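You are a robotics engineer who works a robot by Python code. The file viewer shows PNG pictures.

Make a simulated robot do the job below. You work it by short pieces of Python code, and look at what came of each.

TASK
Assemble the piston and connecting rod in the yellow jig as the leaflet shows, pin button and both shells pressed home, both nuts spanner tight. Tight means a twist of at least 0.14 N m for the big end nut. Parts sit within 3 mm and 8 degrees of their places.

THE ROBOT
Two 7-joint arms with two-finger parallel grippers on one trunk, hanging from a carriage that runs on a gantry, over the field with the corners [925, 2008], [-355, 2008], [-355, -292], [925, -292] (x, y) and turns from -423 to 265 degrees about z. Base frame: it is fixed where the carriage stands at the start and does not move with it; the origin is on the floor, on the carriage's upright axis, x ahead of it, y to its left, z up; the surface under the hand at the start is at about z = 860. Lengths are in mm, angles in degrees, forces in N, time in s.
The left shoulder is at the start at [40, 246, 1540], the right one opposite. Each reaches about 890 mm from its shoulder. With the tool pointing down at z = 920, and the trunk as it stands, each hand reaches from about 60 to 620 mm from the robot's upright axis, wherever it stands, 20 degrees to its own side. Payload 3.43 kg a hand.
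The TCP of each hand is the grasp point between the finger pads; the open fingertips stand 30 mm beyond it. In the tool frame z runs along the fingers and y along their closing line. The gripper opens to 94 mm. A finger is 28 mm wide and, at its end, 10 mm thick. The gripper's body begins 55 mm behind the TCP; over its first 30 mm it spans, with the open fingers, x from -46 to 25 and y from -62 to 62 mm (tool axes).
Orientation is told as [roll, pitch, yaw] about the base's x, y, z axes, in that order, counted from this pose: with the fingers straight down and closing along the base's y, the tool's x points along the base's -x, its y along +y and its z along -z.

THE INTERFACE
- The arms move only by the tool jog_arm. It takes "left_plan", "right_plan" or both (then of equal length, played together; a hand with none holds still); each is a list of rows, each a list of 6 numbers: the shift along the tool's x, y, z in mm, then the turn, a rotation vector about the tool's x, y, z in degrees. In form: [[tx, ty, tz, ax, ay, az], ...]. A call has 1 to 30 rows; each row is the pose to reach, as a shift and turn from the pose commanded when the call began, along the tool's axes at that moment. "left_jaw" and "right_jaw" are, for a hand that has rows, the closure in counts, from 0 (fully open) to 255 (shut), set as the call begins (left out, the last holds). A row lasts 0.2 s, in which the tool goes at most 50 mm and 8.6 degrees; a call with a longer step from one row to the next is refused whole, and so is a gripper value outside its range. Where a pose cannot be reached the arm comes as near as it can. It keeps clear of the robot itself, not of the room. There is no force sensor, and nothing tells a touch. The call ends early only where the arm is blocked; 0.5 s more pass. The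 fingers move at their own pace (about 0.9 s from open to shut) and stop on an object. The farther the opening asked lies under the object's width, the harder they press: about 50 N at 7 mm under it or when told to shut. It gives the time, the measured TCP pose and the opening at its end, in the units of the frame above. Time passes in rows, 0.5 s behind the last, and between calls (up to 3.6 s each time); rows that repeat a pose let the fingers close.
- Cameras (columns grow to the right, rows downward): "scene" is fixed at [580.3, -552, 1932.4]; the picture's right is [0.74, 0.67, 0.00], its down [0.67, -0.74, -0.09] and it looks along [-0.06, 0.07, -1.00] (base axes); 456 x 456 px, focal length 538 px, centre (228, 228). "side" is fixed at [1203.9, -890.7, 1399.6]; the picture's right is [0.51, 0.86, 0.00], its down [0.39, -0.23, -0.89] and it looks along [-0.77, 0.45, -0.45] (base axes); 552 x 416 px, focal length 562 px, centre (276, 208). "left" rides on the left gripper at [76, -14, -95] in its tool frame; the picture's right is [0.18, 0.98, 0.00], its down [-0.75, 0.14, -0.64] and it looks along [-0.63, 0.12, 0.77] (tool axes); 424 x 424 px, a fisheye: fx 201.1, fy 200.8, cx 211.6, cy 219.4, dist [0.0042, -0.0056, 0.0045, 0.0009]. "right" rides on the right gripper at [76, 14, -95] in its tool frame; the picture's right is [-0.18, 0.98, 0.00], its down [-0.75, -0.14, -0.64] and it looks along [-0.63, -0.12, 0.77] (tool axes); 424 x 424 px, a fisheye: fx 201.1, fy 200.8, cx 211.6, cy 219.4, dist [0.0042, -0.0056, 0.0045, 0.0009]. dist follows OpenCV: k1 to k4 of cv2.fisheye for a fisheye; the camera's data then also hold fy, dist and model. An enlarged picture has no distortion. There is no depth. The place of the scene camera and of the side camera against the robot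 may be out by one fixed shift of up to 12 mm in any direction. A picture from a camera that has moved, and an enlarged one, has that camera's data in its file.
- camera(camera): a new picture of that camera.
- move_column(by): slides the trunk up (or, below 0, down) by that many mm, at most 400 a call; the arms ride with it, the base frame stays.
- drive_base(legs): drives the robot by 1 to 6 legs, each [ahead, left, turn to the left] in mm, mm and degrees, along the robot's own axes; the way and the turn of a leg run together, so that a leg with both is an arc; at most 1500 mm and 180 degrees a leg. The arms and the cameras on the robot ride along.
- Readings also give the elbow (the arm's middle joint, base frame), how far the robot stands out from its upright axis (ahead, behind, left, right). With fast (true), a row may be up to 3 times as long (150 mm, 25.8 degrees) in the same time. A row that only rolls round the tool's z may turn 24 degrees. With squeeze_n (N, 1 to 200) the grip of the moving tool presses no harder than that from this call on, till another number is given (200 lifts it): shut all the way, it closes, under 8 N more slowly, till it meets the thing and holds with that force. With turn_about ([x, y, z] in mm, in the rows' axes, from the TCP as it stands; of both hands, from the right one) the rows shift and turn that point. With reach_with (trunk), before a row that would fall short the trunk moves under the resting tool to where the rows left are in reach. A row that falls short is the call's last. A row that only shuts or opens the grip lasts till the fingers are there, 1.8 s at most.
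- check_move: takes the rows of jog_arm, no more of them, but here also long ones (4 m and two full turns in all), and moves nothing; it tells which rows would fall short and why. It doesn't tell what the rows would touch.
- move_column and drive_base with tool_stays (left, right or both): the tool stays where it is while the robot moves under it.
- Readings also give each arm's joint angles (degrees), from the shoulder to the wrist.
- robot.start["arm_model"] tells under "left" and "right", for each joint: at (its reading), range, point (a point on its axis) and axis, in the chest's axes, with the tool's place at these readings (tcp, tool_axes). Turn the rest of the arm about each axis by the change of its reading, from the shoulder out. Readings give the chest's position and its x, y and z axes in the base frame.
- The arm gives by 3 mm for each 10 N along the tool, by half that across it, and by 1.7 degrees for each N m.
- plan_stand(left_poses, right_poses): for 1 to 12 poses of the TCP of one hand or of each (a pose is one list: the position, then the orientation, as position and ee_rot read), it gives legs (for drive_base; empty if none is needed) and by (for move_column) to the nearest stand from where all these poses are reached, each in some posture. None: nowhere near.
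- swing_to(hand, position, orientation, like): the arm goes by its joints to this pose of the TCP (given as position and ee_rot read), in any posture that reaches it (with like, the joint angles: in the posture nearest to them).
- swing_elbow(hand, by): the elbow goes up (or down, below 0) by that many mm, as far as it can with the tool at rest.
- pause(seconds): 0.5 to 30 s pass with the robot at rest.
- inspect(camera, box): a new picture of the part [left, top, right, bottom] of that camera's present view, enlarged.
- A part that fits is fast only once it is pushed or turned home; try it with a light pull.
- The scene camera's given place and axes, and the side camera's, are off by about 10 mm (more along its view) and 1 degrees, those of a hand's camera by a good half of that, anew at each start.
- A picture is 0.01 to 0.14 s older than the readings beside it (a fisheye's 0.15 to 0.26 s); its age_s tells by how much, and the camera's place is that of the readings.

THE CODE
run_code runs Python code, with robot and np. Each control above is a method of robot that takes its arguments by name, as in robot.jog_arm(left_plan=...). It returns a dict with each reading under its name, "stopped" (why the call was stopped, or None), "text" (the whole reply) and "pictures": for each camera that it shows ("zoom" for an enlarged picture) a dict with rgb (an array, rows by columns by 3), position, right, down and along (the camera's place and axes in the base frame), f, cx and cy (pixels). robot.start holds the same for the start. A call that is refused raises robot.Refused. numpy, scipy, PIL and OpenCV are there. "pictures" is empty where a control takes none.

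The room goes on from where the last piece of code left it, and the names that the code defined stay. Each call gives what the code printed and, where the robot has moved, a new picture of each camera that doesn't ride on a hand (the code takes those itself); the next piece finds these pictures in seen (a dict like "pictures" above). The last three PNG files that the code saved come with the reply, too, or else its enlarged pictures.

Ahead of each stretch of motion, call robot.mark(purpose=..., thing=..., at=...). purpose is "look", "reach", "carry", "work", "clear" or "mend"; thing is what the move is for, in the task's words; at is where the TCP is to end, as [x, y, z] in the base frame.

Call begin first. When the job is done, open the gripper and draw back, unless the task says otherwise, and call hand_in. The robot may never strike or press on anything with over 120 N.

Request:
begin()

```text
The code runs in /workdir/runs/start0.
clock: 0.0
left_position: [321.1, -10.9, 1137.2]
left_ee_rot: [0.0, 0.1, 0.1]
left_finger_gap: 94.0
left_joint angles: [1.5, -0.5, -43.0, 113.7, 1.5, -115.1, 41.7]
left_elbow: [74.4, 220.1, 1202.6]
right_position: [347.9, -403.7, 1230.5]
right_ee_rot: [0.0, 0.1, 0.0]
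right_finger_gap: 93.8
right_joint angles: [-39.3, 110.4, 19.9, 124.6, -63.9, 1.4, 135.3]
right_elbow: [144.4, -560.8, 1619.5]
trunk travel left (down, up): [-693.0, 88.0]
robot x, y, heading: [-2.9, 0.3, -0.1]
stands out: [404.0, 94.0, 316.0, 642.0]
chest position: [0.8, 1.2, 1540.6]
chest axes: [[1.0, 0.0, 0.0], [0.0, 1.0, 0.0], [0.0, 0.0, 1.0]]
at 0 s; pictures: scene, side
```

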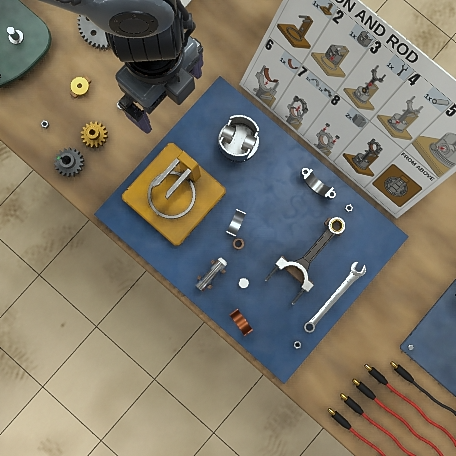

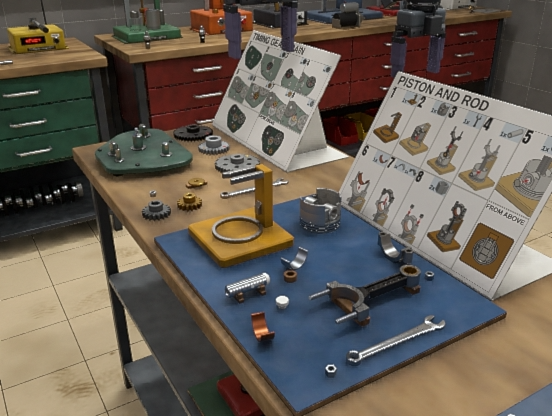

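```python
from PIL import Image
import json
print(robot.start.keys())
for k,v in robot.start.items():
    if k not in('pictures','text'): print(k,v)
for n,p in robot.start['pictures'].items():
    print(n,{k:v for k,v in p.items() if k!='rgb'})
def zoom(cam,box,name=None):
    r=robot.inspect(camera=cam,box=box)
    p=r['pictures']['zoom']
    print(p['rgb'].shape,{k:v for k,v in p.items() if k!='rgb'})
    if name: Image.fromarray(p['rgb']).save(name)
    return p
z1=zoom('side',[340,65,552,300],'a.png')
z2=zoom('scene',[240,0,456,220],'b.png')
```

```text
dict_keys(['stopped', 'text', 'clock', 'left_position', 'left_ee_rot', 'left_finger_gap', 'left_joint angles', 'left_elbow', 'right_position', 'right_ee_rot', 'right_finger_gap', 'right_joint angles', 'right_elbow', 'trunk travel left (down, up)', 'robot x, y, heading', 'stands out', 'chest position', 'chest axes', 'pictures', 'arm_model'])
stopped None
clock 0.0
left_position [321.1, -10.9, 1137.2]
left_ee_rot [0.0, 0.1, 0.1]
left_finger_gap 94.0
left_joint angles [1.5, -0.5, -43.0, 113.7, 1.5, -115.1, 41.7]
left_elbow [74.4, 220.1, 1202.6]
right_position [347.9, -403.7, 1230.5]
right_ee_rot [0.0, 0.1, 0.0]
right_finger_gap 93.8
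right_joint angles [-39.3, 110.4, 19.9, 124.6, -63.9, 1.4, 135.3]
right_elbow [144.4, -560.8, 1619.5]
trunk travel left (down, up) [-693.0, 88.0]
robot x, y, heading [-2.9, 0.3, -0.1]
stands out [404.0, 94.0, 316.0, 642.0]
chest position [0.8, 1.2, 1540.6]
chest axes [[1.0, 0.0, 0.0], [0.0, 1.0, 0.0], [0.0, 0.0, 1.0]]
arm_model {'left': {'at': [1.47, -0.51, -43.05, 113.71, 1.48, -115.14, 41.72], 'range': [[-66.0, 170.0], [-23.0, 147.0], [-147.0, 147.0], [2.0, 144.0], [-84.0, 84.0], [-115.0, 115.0], [-172.0, 172.0]], 'point': [[40.0, 173.2, 0.0], [40.0, 246.2, 0.0], [42.6, 245.3, -101.6], [71.5, 221.8, -337.9], [267.8, 37.1, -246.0], [320.6, -10.0, -212.8], [320.6, -10.0, -267.8]], 'axis': [[0.0, -1.0, 0.0], [0.9997, 0.0, 0.0256], [-0.0256, 0.009, 0.9996], [-0.6826, -0.7307, -0.0109], [-0.3171, 0.2827, 0.9053], [-0.6654, -0.7465, 0.0], [0.0001, 0.0, 1.0]], 'slides': [False, False, False, False, False, False, False], 'tcp': [320.6, -10.0, -402.8], 'tool_axes': [[-1.0, -0.0001, 0.0001], [-0.0001, 1.0, 0.0], [-0.0001, 0.0, -1.0]]}, 'right': {'at': [-39.31, 110.45, 19.95, 124.64, -63.89, 1.39, 135.34], 'range': [[-66.0, 170.0], [-23.0, 147.0], [-147.0, 147.0], [2.0, 144.0], [-84.0, 84.0], [-115.0, 115.0], [-172.0, 172.0]], 'point': [[40.0, -173.2, 0.0], [40.0, -246.2, 0.0], [62.5, -341.4, 27.5], [144.1, -559.9, 80.7], [347.2, -403.4, -43.1], [348.6, -404.8, -121.2], [348.6, -404.8, -176.2]], 'axis': [[0.0, -1.0, 0.0], [-0.7737, 0.0, 0.6335], [0.2213, -0.937, 0.2703], [0.2941, 0.3284, 0.8976], [0.7106, -0.7032, 0.0245], [0.7034, 0.7108, -0.0001], [0.0, -0.0002, -1.0]], 'slides': [False, False, False, False, False, False, False], 'tcp': [348.6, -404.8, -311.2], 'tool_axes': [[-1.0, 0.0007, 0.0], [0.0007, 1.0, -0.0002], [0.0, -0.0002, -1.0]]}}
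scene {'position': array([ 580.3, -552. , 1932.4]), 'right': array([0.744 , 0.6682, 0.    ]), 'down': array([ 0.6654, -0.7409, -0.0911]), 'along': array([-0.0609,  0.0678, -0.9958]), 'f': 538.5, 'cx': 228.0, 'cy': 228.0, 'age_s': 0.084}
right {'position': array([ 272.5, -391.9, 1323.3]), 'right': array([1.844e-01, 9.829e-01, 4.000e-04]), 'down': array([ 0.7533, -0.1415,  0.6423]), 'along': array([ 0.6313, -0.1181, -0.7665]), 'f': 201.1, 'cx': 211.6, 'cy': 219.4, 'fy': 200.8, 'dist': array([ 0.0042, -0.0056,  0.0045,  0.0009]), 'model': 'fisheye', 'age_s': 0.196}
left {'position': array([ 245.1,  -25.3, 1231.7]), 'right': array([-1.831e-01,  9.831e-01, -4.000e-04]), 'down': array([0.7546, 0.1408, 0.6409]), 'along': array([ 0.6301,  0.1172, -0.7676]), 'f': 201.1, 'cx': 211.6, 'cy': 219.4, 'fy': 200.8, 'dist': array([ 0.0042, -0.0056,  0.0045,  0.0009]), 'model': 'fisheye', 'age_s': 0.173}
side {'position': array([1203.9, -890.7, 1399.6]), 'right': array([0.5062, 0.8624, 0.    ]), 'down': array([ 0.3859, -0.2265, -0.8943]), 'along': array([-0.7713,  0.4526, -0.4475]), 'f': 561.9, 'cx': 276.0, 'cy': 208.0, 'age_s': 0.058}
(416, 552, 3) {'position': array([1203.9, -890.7, 1399.6]), 'right': array([0.5062, 0.8624, 0.    ]), 'down': array([ 0.3859, -0.2265, -0.8943]), 'along': array([-0.7713,  0.4526, -0.4475]), 'f': 994.6, 'cx': 63.4, 'cy': 253.1, 'age_s': 0.058}
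(456, 456, 3) {'position': array([ 580.3, -552. , 1932.4]), 'right': array([0.744 , 0.6682, 0.    ]), 'down': array([ 0.6654, -0.7409, -0.0911]), 'along': array([-0.0609,  0.0678, -0.9958]), 'f': 1116.3, 'cx': -16.6, 'cy': 472.6, 'age_s': 0.084}
at 0 s; pictures: a.png, b.png
```

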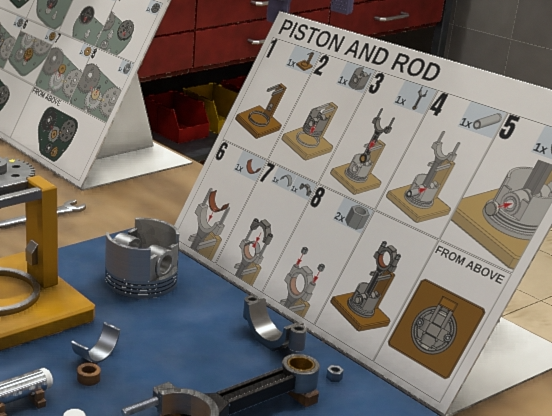

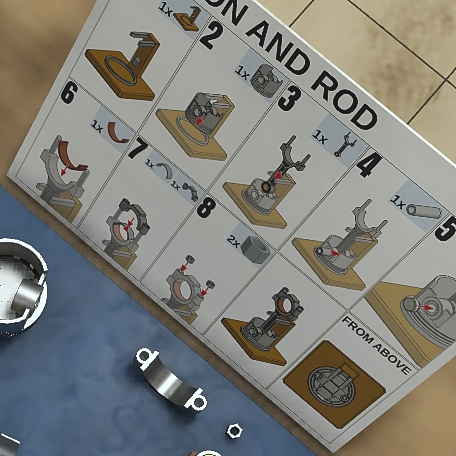

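```python
def zoom(cam,box,name=None,scale=1,pr=False):
    r=robot.inspect(camera=cam,box=[float(b) for b in box])
    p=r['pictures']['zoom']
    if pr: print(p['rgb'].shape,{k:v for k,v in p.items() if k!='rgb'})
    if name:
        im=Image.fromarray(p['rgb'])
        if scale!=1: im=im.resize((int(im.width*scale),int(im.height*scale)),Image.LANCZOS)
        im.save(name)
    return p
def montage(ps,name,cols=2,scale=1):
    ims=[Image.fromarray(p['rgb']) if isinstance(p,dict) else p for p in ps]
    ims=[i.resize((int(i.width*scale),int(i.height*scale)),Image.LANCZOS) for i in ims]
    w=max(i.width for i in ims);h=max(i.height for i in ims)
    rows=(len(ims)+cols-1)//cols
    M=Image.new('RGB',(w*cols,h*rows))
    for k,i in enumerate(ims): M.paste(i,((k%cols)*w,(k//cols)*h))
    M.save(name)
montage([zoom('scene',b) for b in ([270,0,346,76],[305,15,381,91],[335,45,411,121],[370,70,446,146])],'a.png')
montage([zoom('scene',b) for b in ([240,40,316,116],[270,65,346,141],[300,95,376,171],[335,115,411,191])],'b.png')
montage([zoom('scene',[380,80,456,156]),zoom('scene',[360,145,436,221]),zoom('side',[460,110,552,200]),zoom('side',[440,195,532,285])],'c.png')
```

```text
at 0 s; pictures: a.png, b.png, c.png
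```

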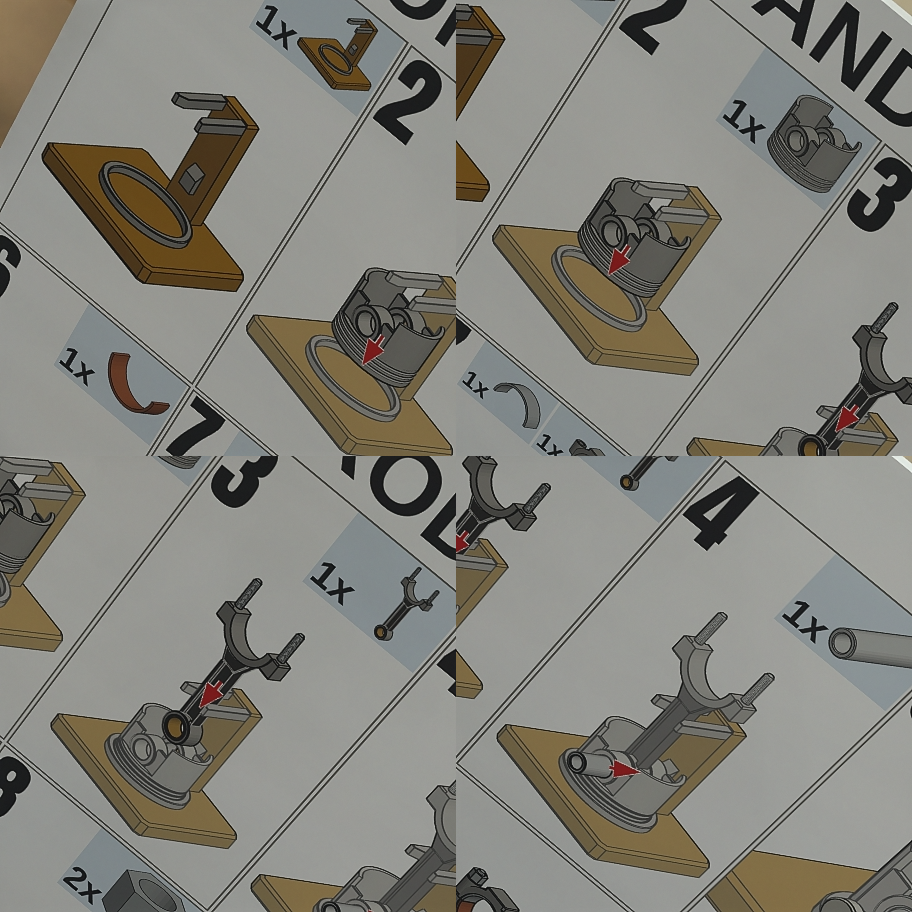

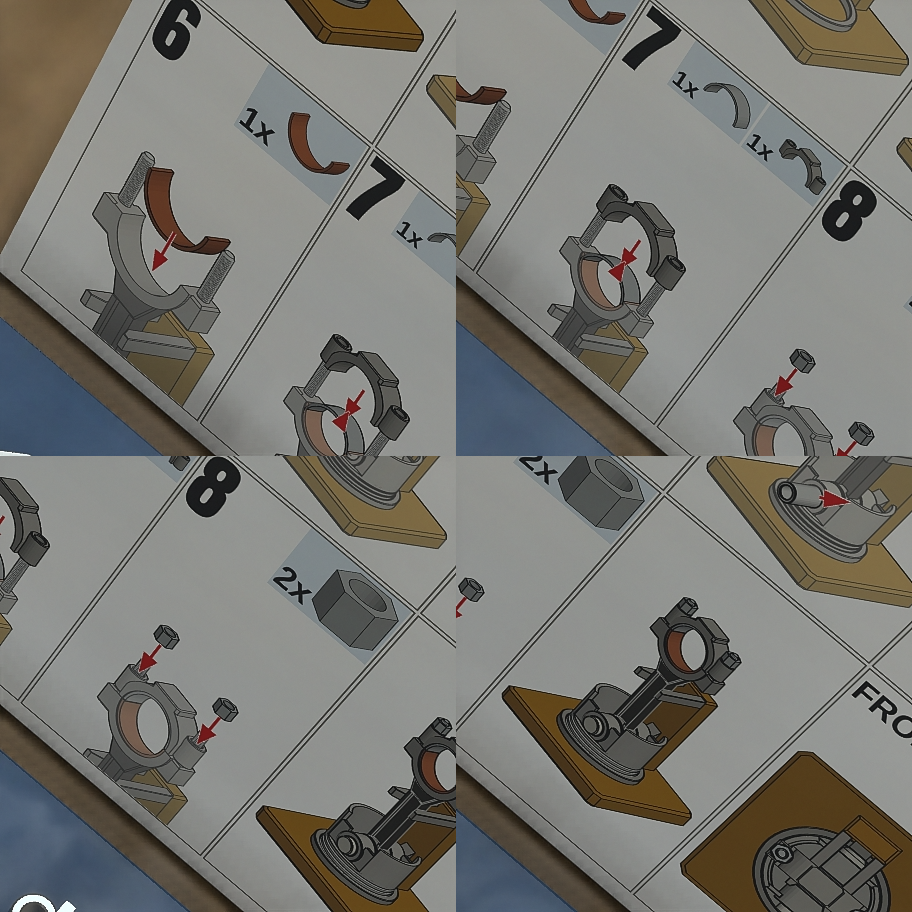

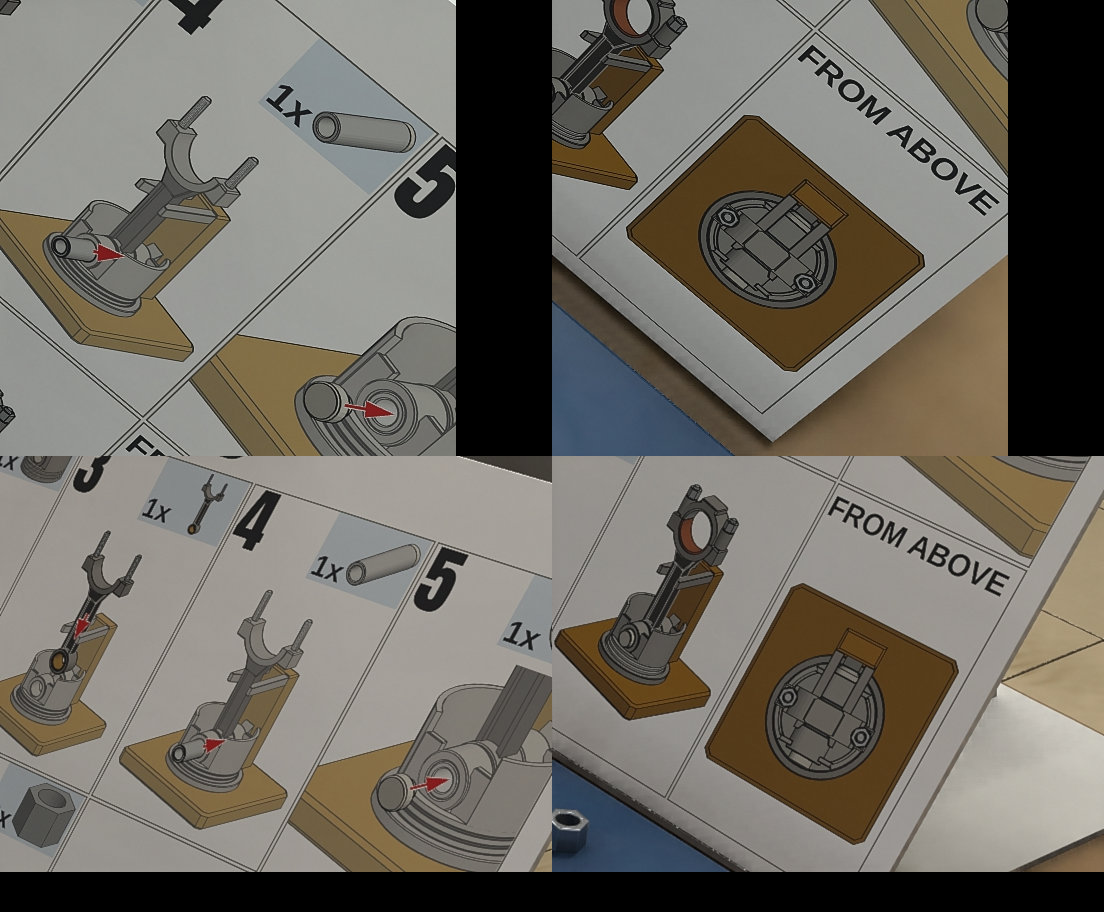

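```python
montage([zoom('scene',b) for b in ([115,135,230,250],[200,100,276,176],[188,200,284,296],[215,285,315,385])],'a.png')
montage([zoom('scene',b) for b in ([285,150,361,226],[290,200,366,276],[255,240,331,316],[290,255,380,355])],'b.png')
montage([zoom('side',b) for b in ([180,155,310,270],[275,175,367,244],[215,235,325,320],[235,295,365,390])],'c.png')
```

```text
at 0 s; pictures: a.png, b.png, c.png
```

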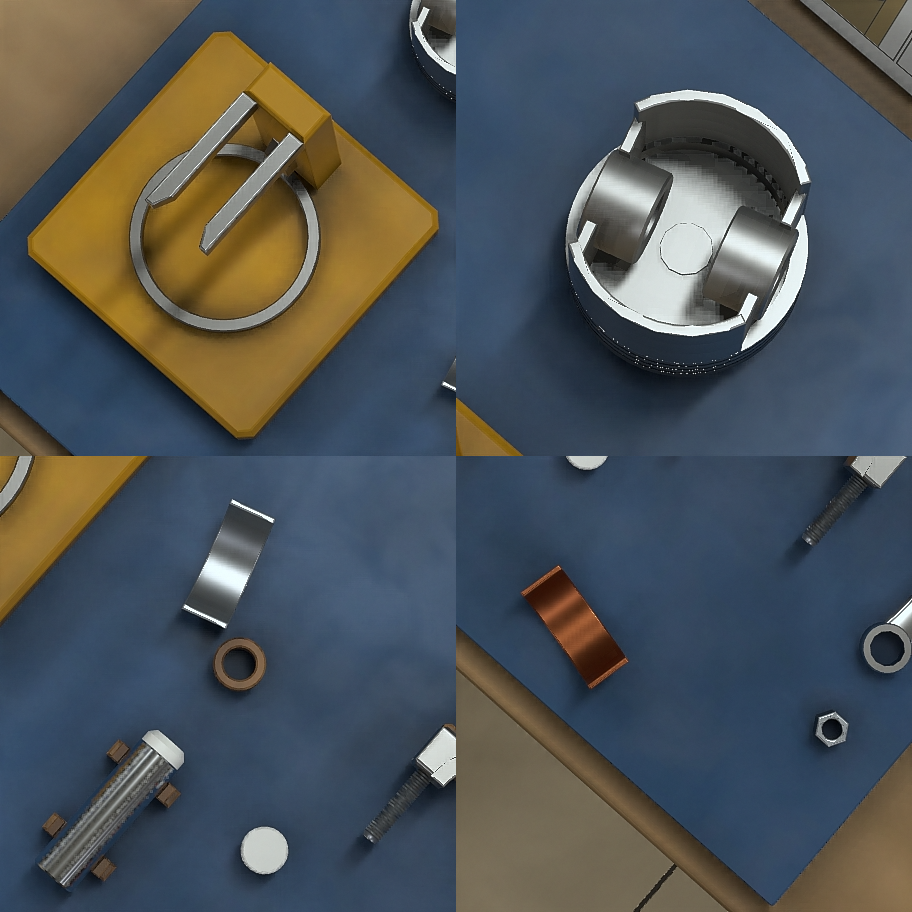

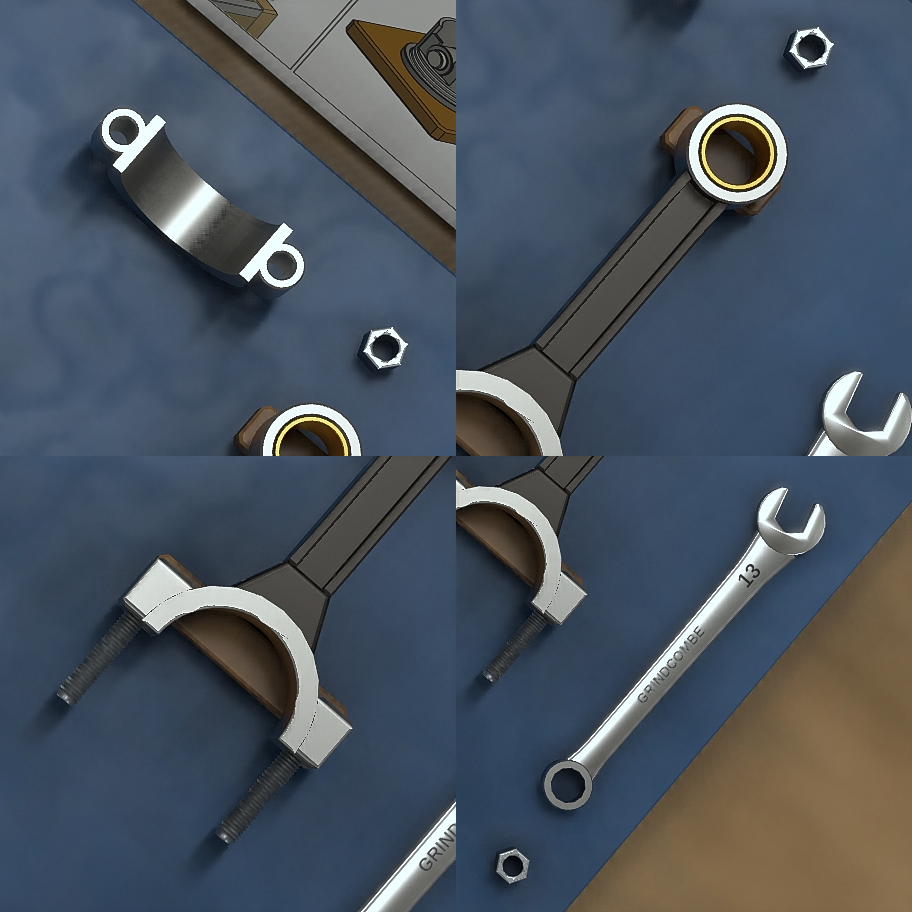

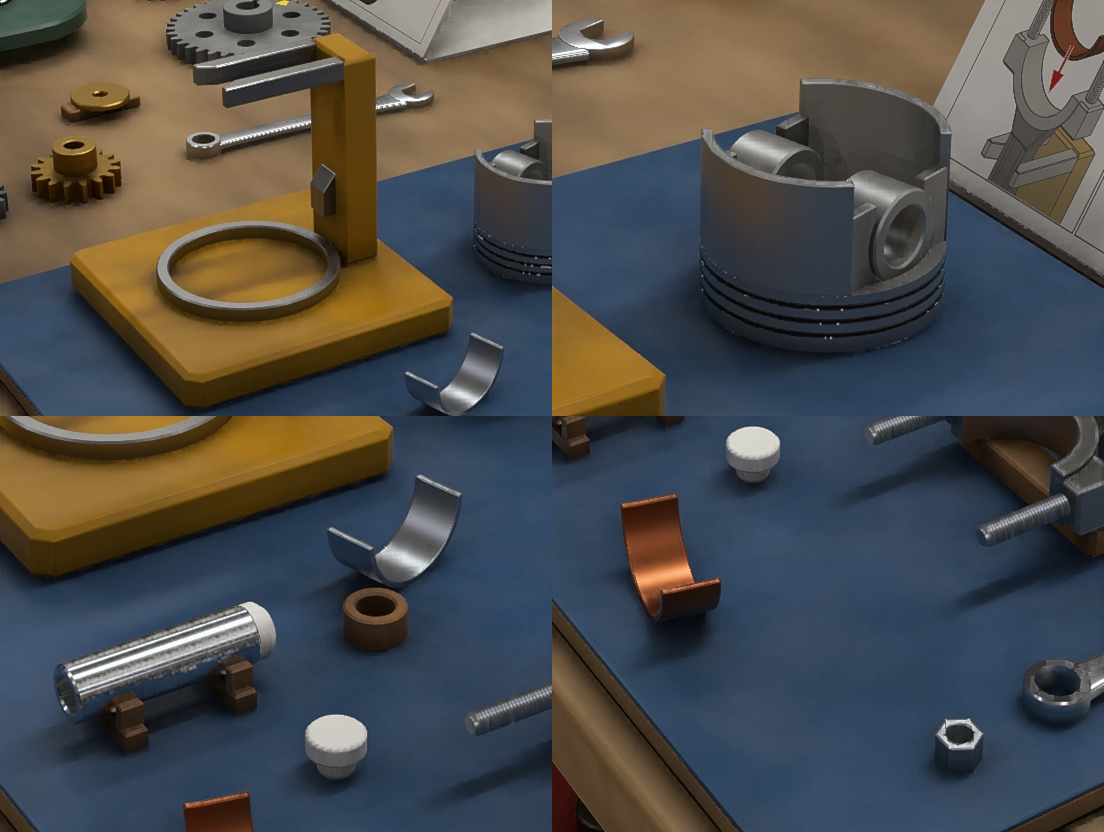

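```python
def cam(c,name=None,scale=1):
    p=robot.camera(camera=c)['pictures'][c]
    if name:
        im=Image.fromarray(p['rgb']); im=im.resize((int(im.width*scale),int(im.height*scale)),Image.LANCZOS); im.save(name)
    return p
L0=cam('left');R0=cam('right')
montage([L0,R0],'a.png',scale=1.6)
montage([zoom('scene',b) for b in ([265,80,315,130],[283,105,343,165],[330,120,400,190],[385,150,445,210])],'b.png')
```

```text
at 0 s; pictures: a.png, b.png
```

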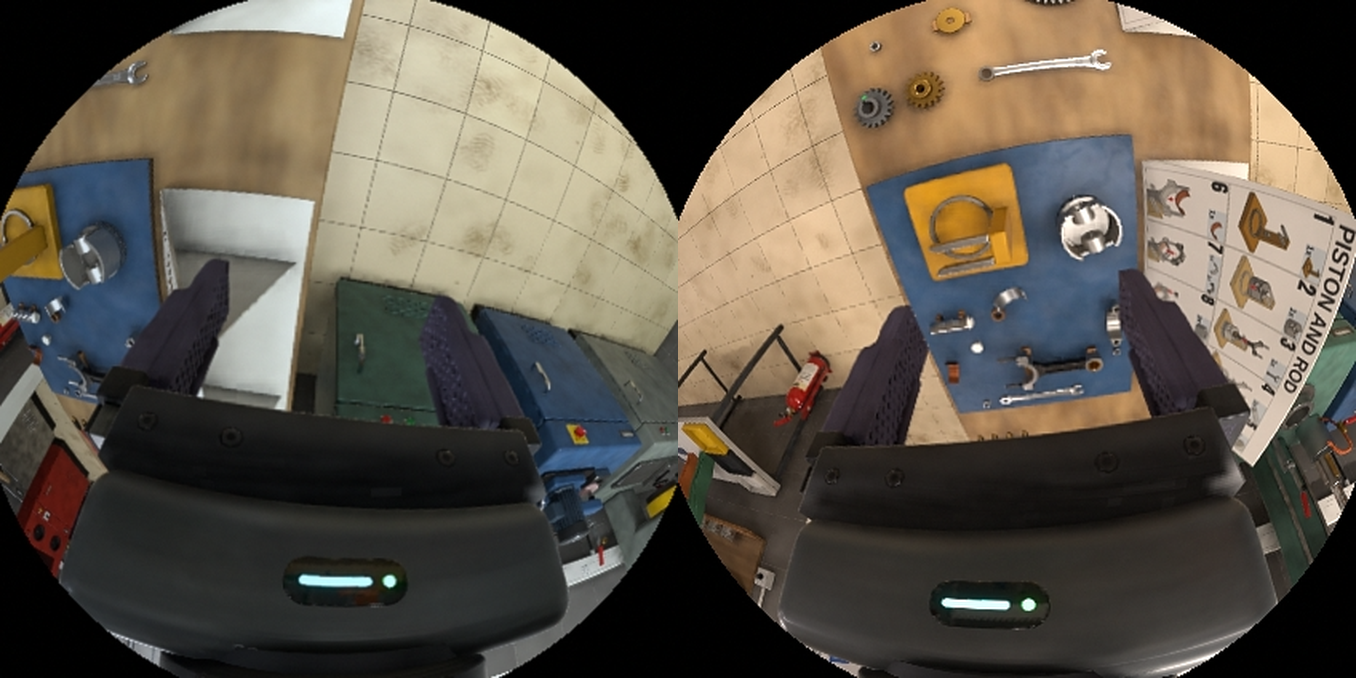

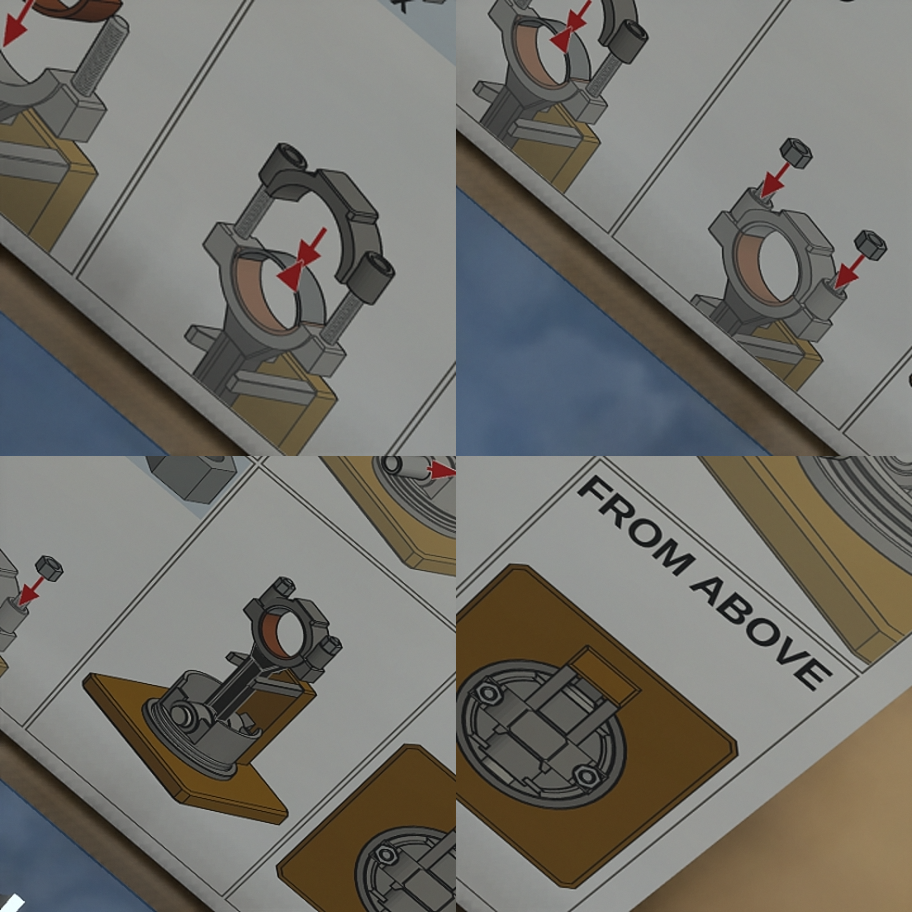

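```python
import cv2, pickle
from scipy.spatial.transform import Rotation as Rot
from scipy.optimize import least_squares
from PIL import ImageDraw
np.set_printoptions(precision=2,suppress=True,linewidth=160)
def axes(p):
    A=np.array([p['right'],p['down'],p['along']],float).T
    u,s,vt=np.linalg.svd(A); return u@vt
def ray(p,uv):
    x=(uv[0]-p['cx'])/p['f']; y=(uv[1]-p['cy'])/p.get('fy',p['f'])
    if p.get('model')=='fisheye':
        td=np.hypot(x,y); t=td;k=p['dist']
        for _ in range(10): t=td/(1+k[0]*t**2+k[1]*t**4+k[2]*t**6+k[3]*t**8)
        d=np.array([x/td*np.sin(t),y/td*np.sin(t),np.cos(t)])
    else: d=np.array([x,y,1.])
    d=axes(p)@d
    return np.array(p['position'],float),d/np.linalg.norm(d)
def proj(p,X):
    X=np.atleast_2d(np.array(X,float)); c=(X-p['position'])@axes(p)
    if p.get('model')=='fisheye':
        r=np.hypot(c[:,0],c[:,1]); t=np.arctan2(r,c[:,2]);k=p['dist']
        td=t*(1+k[0]*t**2+k[1]*t**4+k[2]*t**6+k[3]*t**8)
        x=c[:,0]/r*td;y=c[:,1]/r*td
    else: x=c[:,0]/c[:,2];y=c[:,1]/c[:,2]
    return np.stack([p['cx']+p['f']*x,p['cy']+p.get('fy',p['f'])*y],1)
def onz(p,uv,z):
    o,d=ray(p,uv); return o+d*(z-o[2])/d[2]
def tri(obs):
    A=np.zeros((3,3));b=np.zeros(3);rs=[ray(p,uv) for p,uv in obs]
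    for o,d in rs:
        M=np.eye(3)-np.outer(d,d);A+=M;b+=M@o
    X=np.linalg.solve(A,b)
    return X,[float(np.linalg.norm(np.cross(X-o,d))) for o,d in rs]
S0=robot.start['pictures']['scene'];D0=robot.start['pictures']['side']
for n,a,b in [('mat near-right corner',(286,382),(296,417)),('mat near-left',(95,215),(155,237)),('mat far right',(408,237),(506,313)),('nut',(297,344),(331,369)),('button',(244,283),(282,300)),('jig fork tip',(167,198),(232,181))]:
    print(n,tri([(S0,a),(D0,b)]))
zr=[zoom('right',b,pr=True) for b in ([130,90,230,190],[220,105,295,180],[145,170,230,255],[190,185,280,275])]
montage(zr,'a.png',scale=1.3)
```

```text
mat near-right corner (array([ 796.77, -625.44,  879.31]), [1.0321962959353237, 1.0321962959354698])
mat near-left (array([ 308.44, -630.49,  887.85]), [5.318787802081234, 5.318787802081253])
mat far right (array([ 791.51, -256.86,  886.19]), [3.534451567955197, 3.534451567955354])
nut (array([ 763.94, -555.32,  894.93]), [3.602595093550345, 3.6025950935505917])
button (array([ 611.94, -536.8 ,  900.63]), [3.3679927176639466, 3.3679927176637006])
jig fork tip (array([ 413.39, -517.62, 1015.16]), [3.912991383380499, 3.912991383380473])
(424, 424, 3) {'position': array([ 272.5, -391.9, 1323.3]), 'right': array([0.18, 0.98, 0.  ]), 'down': array([ 0.75, -0.14,  0.64]), 'along': array([ 0.63, -0.12, -0.77]), 'f': 645.5, 'cx': 341.1, 'cy': 519.3, 'age_s': 0.196}
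(424, 424, 3) {'position': array([ 272.5, -391.9, 1323.3]), 'right': array([0.18, 0.98, 0.  ]), 'down': array([ 0.75, -0.14,  0.64]), 'along': array([ 0.63, -0.12, -0.77]), 'f': 870.6, 'cx': -24.1, 'cy': 597.0, 'age_s': 0.196}
(424, 424, 3) {'position': array([ 272.5, -391.9, 1323.3]), 'right': array([0.18, 0.98, 0.  ]), 'down': array([ 0.75, -0.14,  0.64]), 'along': array([ 0.63, -0.12, -0.77]), 'f': 948.6, 'cx': 334.0, 'cy': 247.4, 'age_s': 0.196}
(424, 424, 3) {'position': array([ 272.5, -391.9, 1323.3]), 'right': array([0.18, 0.98, 0.  ]), 'down': array([ 0.75, -0.14,  0.64]), 'along': array([ 0.63, -0.12, -0.77]), 'f': 890.7, 'cx': 99.1, 'cy': 160.4, 'age_s': 0.196}
at 0 s; pictures: a.png
```

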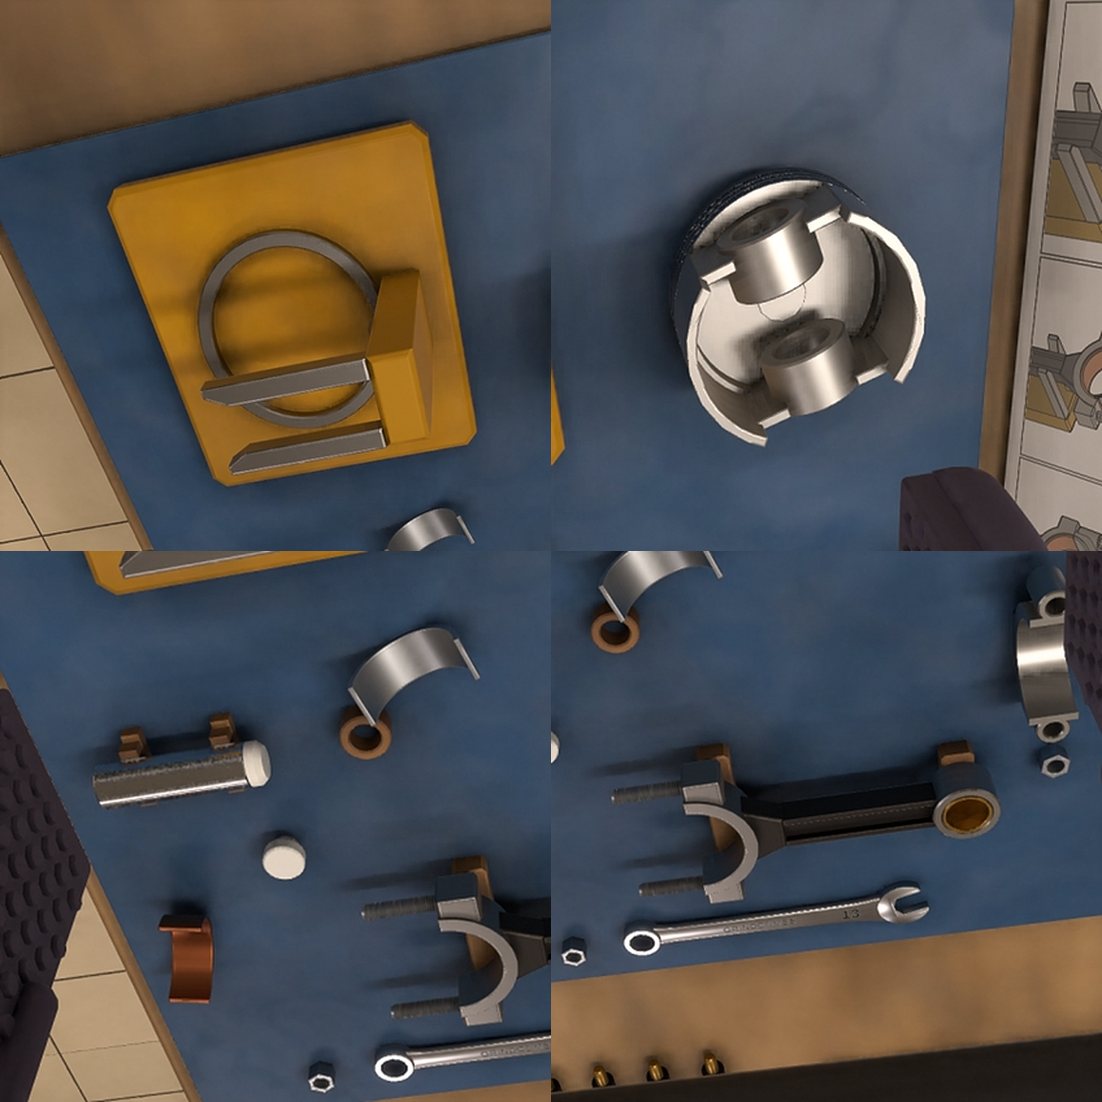

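```python
zg=[zoom('side',[210,0,302,69]),zoom('side',[375,5,467,74]),zoom('scene',[100,45,200,145]),zoom('right',[60,140,360,330])]
montage(zg,'a.png',scale=1.3)
print(proj(D0,[[347.9,-403.7,1230.5],[347.9,-403.7-47,1200.5],[347.9,-403.7+47,1200.5],[321.1,-10.9-47,1107.2],[321.1,-10.9+47,1107.2]]))
print(proj(S0,[[347.9,-403.7,1230.5],[347.9,-403.7-47,1200.5],[347.9,-403.7+47,1200.5]]))
print(robot.start['text'])
```

```text
[[268.21  37.94]
 [244.13  58.74]
 [291.46  53.07]
 [404.29  81.39]
 [436.86  76.05]]
[[173.04  78.66]
 [152.44 110.94]
 [197.8   62.34]]
clock: 0.0
left_position: [321.1, -10.9, 1137.2]
left_ee_rot: [0.0, 0.1, 0.1]
left_finger_gap: 94.0
left_joint angles: [1.5, -0.5, -43.0, 113.7, 1.5, -115.1, 41.7]
left_elbow: [74.4, 220.1, 1202.6]
right_position: [347.9, -403.7, 1230.5]
right_ee_rot: [0.0, 0.1, 0.0]
right_finger_gap: 93.8
right_joint angles: [-39.3, 110.4, 19.9, 124.6, -63.9, 1.4, 135.3]
right_elbow: [144.4, -560.8, 1619.5]
trunk travel left (down, up): [-693.0, 88.0]
robot x, y, heading: [-2.9, 0.3, -0.1]
stands out: [404.0, 94.0, 316.0, 642.0]
chest position: [0.8, 1.2, 1540.6]
chest axes: [[1.0, 0.0, 0.0], [0.0, 1.0, 0.0], [0.0, 0.0, 1.0]]
at 0 s; pictures: a.png
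```

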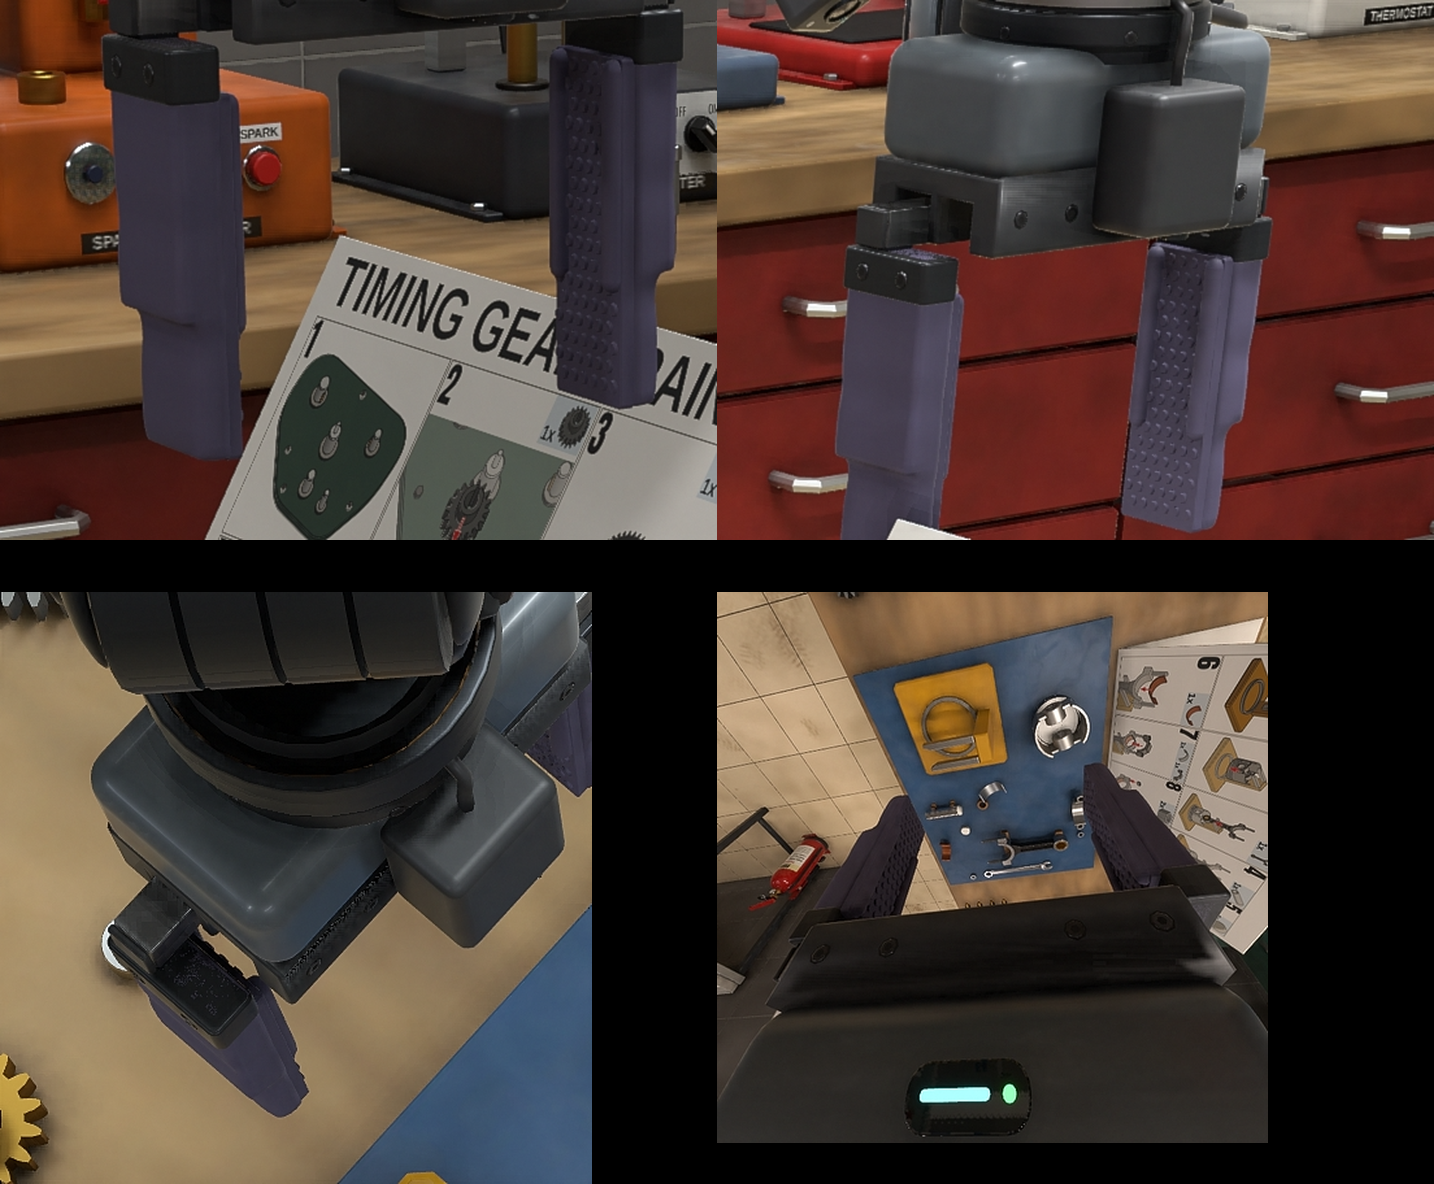

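```python
import time
SIZE={'scene':(456,456),'side':(552,416),'left':(424,424),'right':(424,424)}
def rawzoom(c,box):
    p=robot.inspect(camera=c,box=[float(b) for b in box])['pictures']['zoom']; p['cam']=c; return p
def mosaic(c,box,mag=6):
    # pinhole cameras: stitch tiles into one picture
    W,H=SIZE[c]; base=robot.start['pictures'][c]
    l,t,r,b=box; w=int((r-l)*mag);h=int((b-t)*mag)
    f=base['f']*mag;cx=(base['cx']-l)*mag;cy=(base['cy']-t)*mag
    out=np.zeros((h,w,3),np.float32);wt=np.zeros((h,w,1),np.float32)
    tw=W/mag;th=H/mag
    nx=int(np.ceil((r-l-tw)/(tw-4)))+1;ny=int(np.ceil((b-t-th)/(th-4)))+1
    for x in np.linspace(l,max(l,r-tw),max(nx,1)):
        for y in np.linspace(t,max(t,b-th),max(ny,1)):
            p=rawzoom(c,[x,y,x+tw,y+th]); s=f/p['f']
            M=np.array([[s,0,cx-s*p['cx']+0.5*s-0.5],[0,s,cy-s*p['cy']+0.5*s-0.5]])
            m=np.zeros(p['rgb'].shape[:2],np.float32);m[2:-2,2:-2]=1;m+=1e-3
            m2=cv2.warpAffine(m,M,(w,h))[...,None]
            out+=cv2.warpAffine(p['rgb'].astype(np.float32),M,(w,h),flags=cv2.INTER_CUBIC,borderMode=cv2.BORDER_REPLICATE)*m2;wt+=m2
    q=dict(p);q.update(rgb=np.clip(out/np.maximum(wt,1e-6),0,255).astype(np.uint8),f=f,cx=cx,cy=cy)
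    return q
t0=time.time()
for b in ([100,100,176,176],[100.3,100.6,176.3,176.6]):
    p=rawzoom('scene',b);print(p['f'],p['cx'],p['cy'])
print(time.time()-t0)
MS0=mosaic('scene',[20,0,456,400]);MD0=mosaic('side',[130,0,552,416])
print(time.time()-t0,MS0['rgb'].shape,MD0['rgb'].shape)
Image.fromarray(MS0['rgb']).resize((1308,1200),Image.LANCZOS).save('a.png');Image.fromarray(MD0['rgb']).resize((1266,1248),Image.LANCZOS).save('b.png')
for k in ('position','right','down','along'): print(k,repr(R0[k].tolist()),repr(MS0[k].tolist()))
```

```text
3231.3 768.0 768.0
3231.3 766.2 764.4
1.586273431777954
147.2907838821411 (2400, 2616, 3) (2496, 2532, 3)
position [272.5, -391.9, 1323.3] [580.3, -552.0, 1932.4]
right [0.1844, 0.9829, 0.0004] [0.744, 0.6682, 0.0]
down [0.7533, -0.1415, 0.6423] [0.6654, -0.7409, -0.0911]
along [0.6313, -0.1181, -0.7665] [-0.0609, 0.0678, -0.9958]
at 0 s; pictures: a.png, b.png
```

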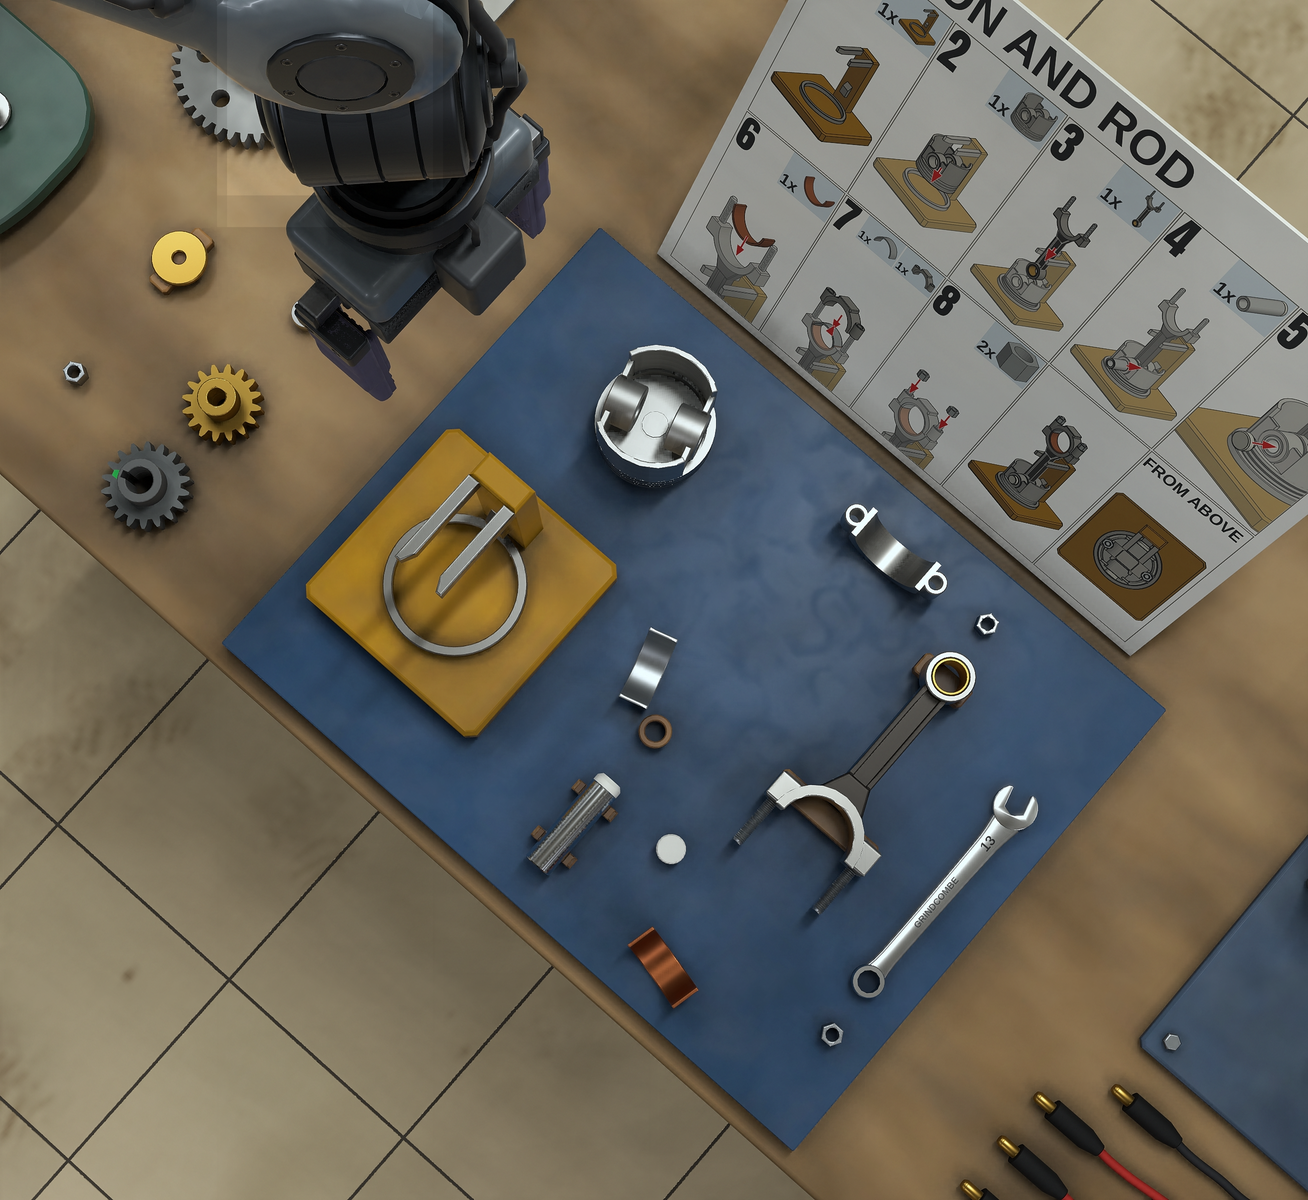

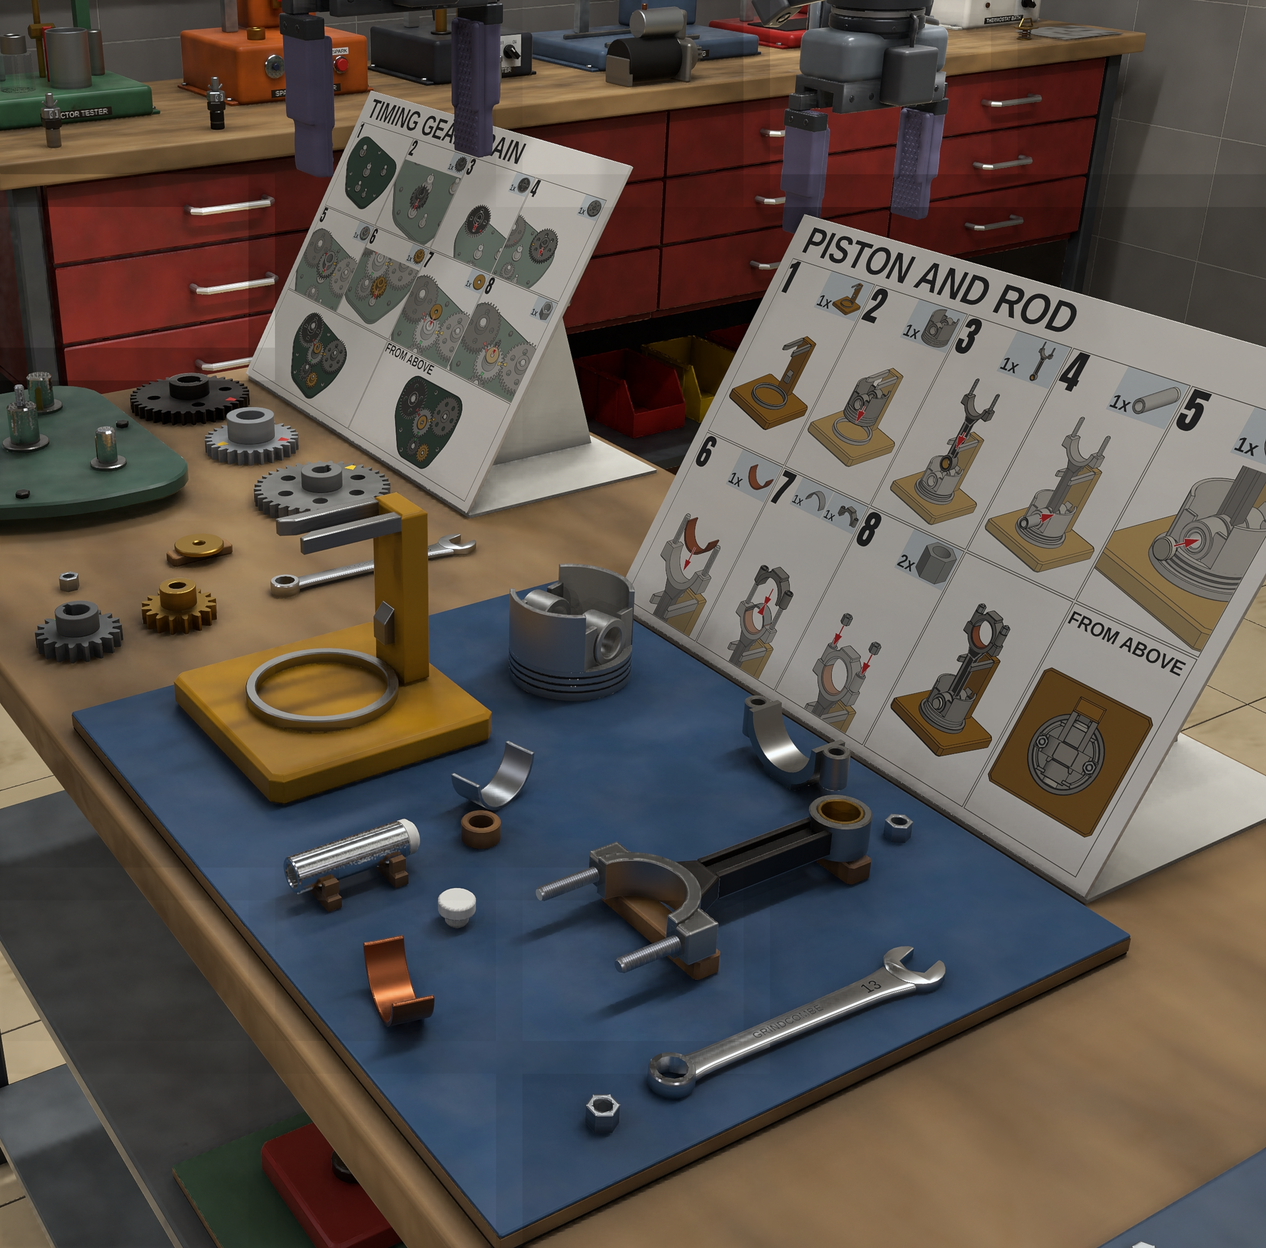

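```python
def virt(p,X,f,w,h,up=None):
    # virtual pinhole at p's position looking at X; returns camera dict without rgb
    a=np.array(X,float)-p['position'];a/=np.linalg.norm(a)
    dn=np.array(p['down'],float) if up is None else -np.array(up,float)
    r=np.cross(dn,a);r/=np.linalg.norm(r);d=np.cross(a,r)
    return dict(position=np.array(p['position'],float),right=r,down=d,along=a,f=f,cx=w/2,cy=h/2,w=w,h=h)
RT=[rawzoom('right',b) for b in ([130,90,230,190],[215,80,315,180],[145,170,235,260],[210,170,300,260],[285,95,375,185],[295,165,385,255],[100,0,200,100],[180,0,280,100])]
montage(RT,'a.png',cols=4)
LT=[rawzoom('left',b) for b in ([0,90,110,200],[0,170,90,260],[90,100,210,220])]
montage(LT,'b.png',cols=3)
```

```text
at 0 s; pictures: a.png, b.png
```

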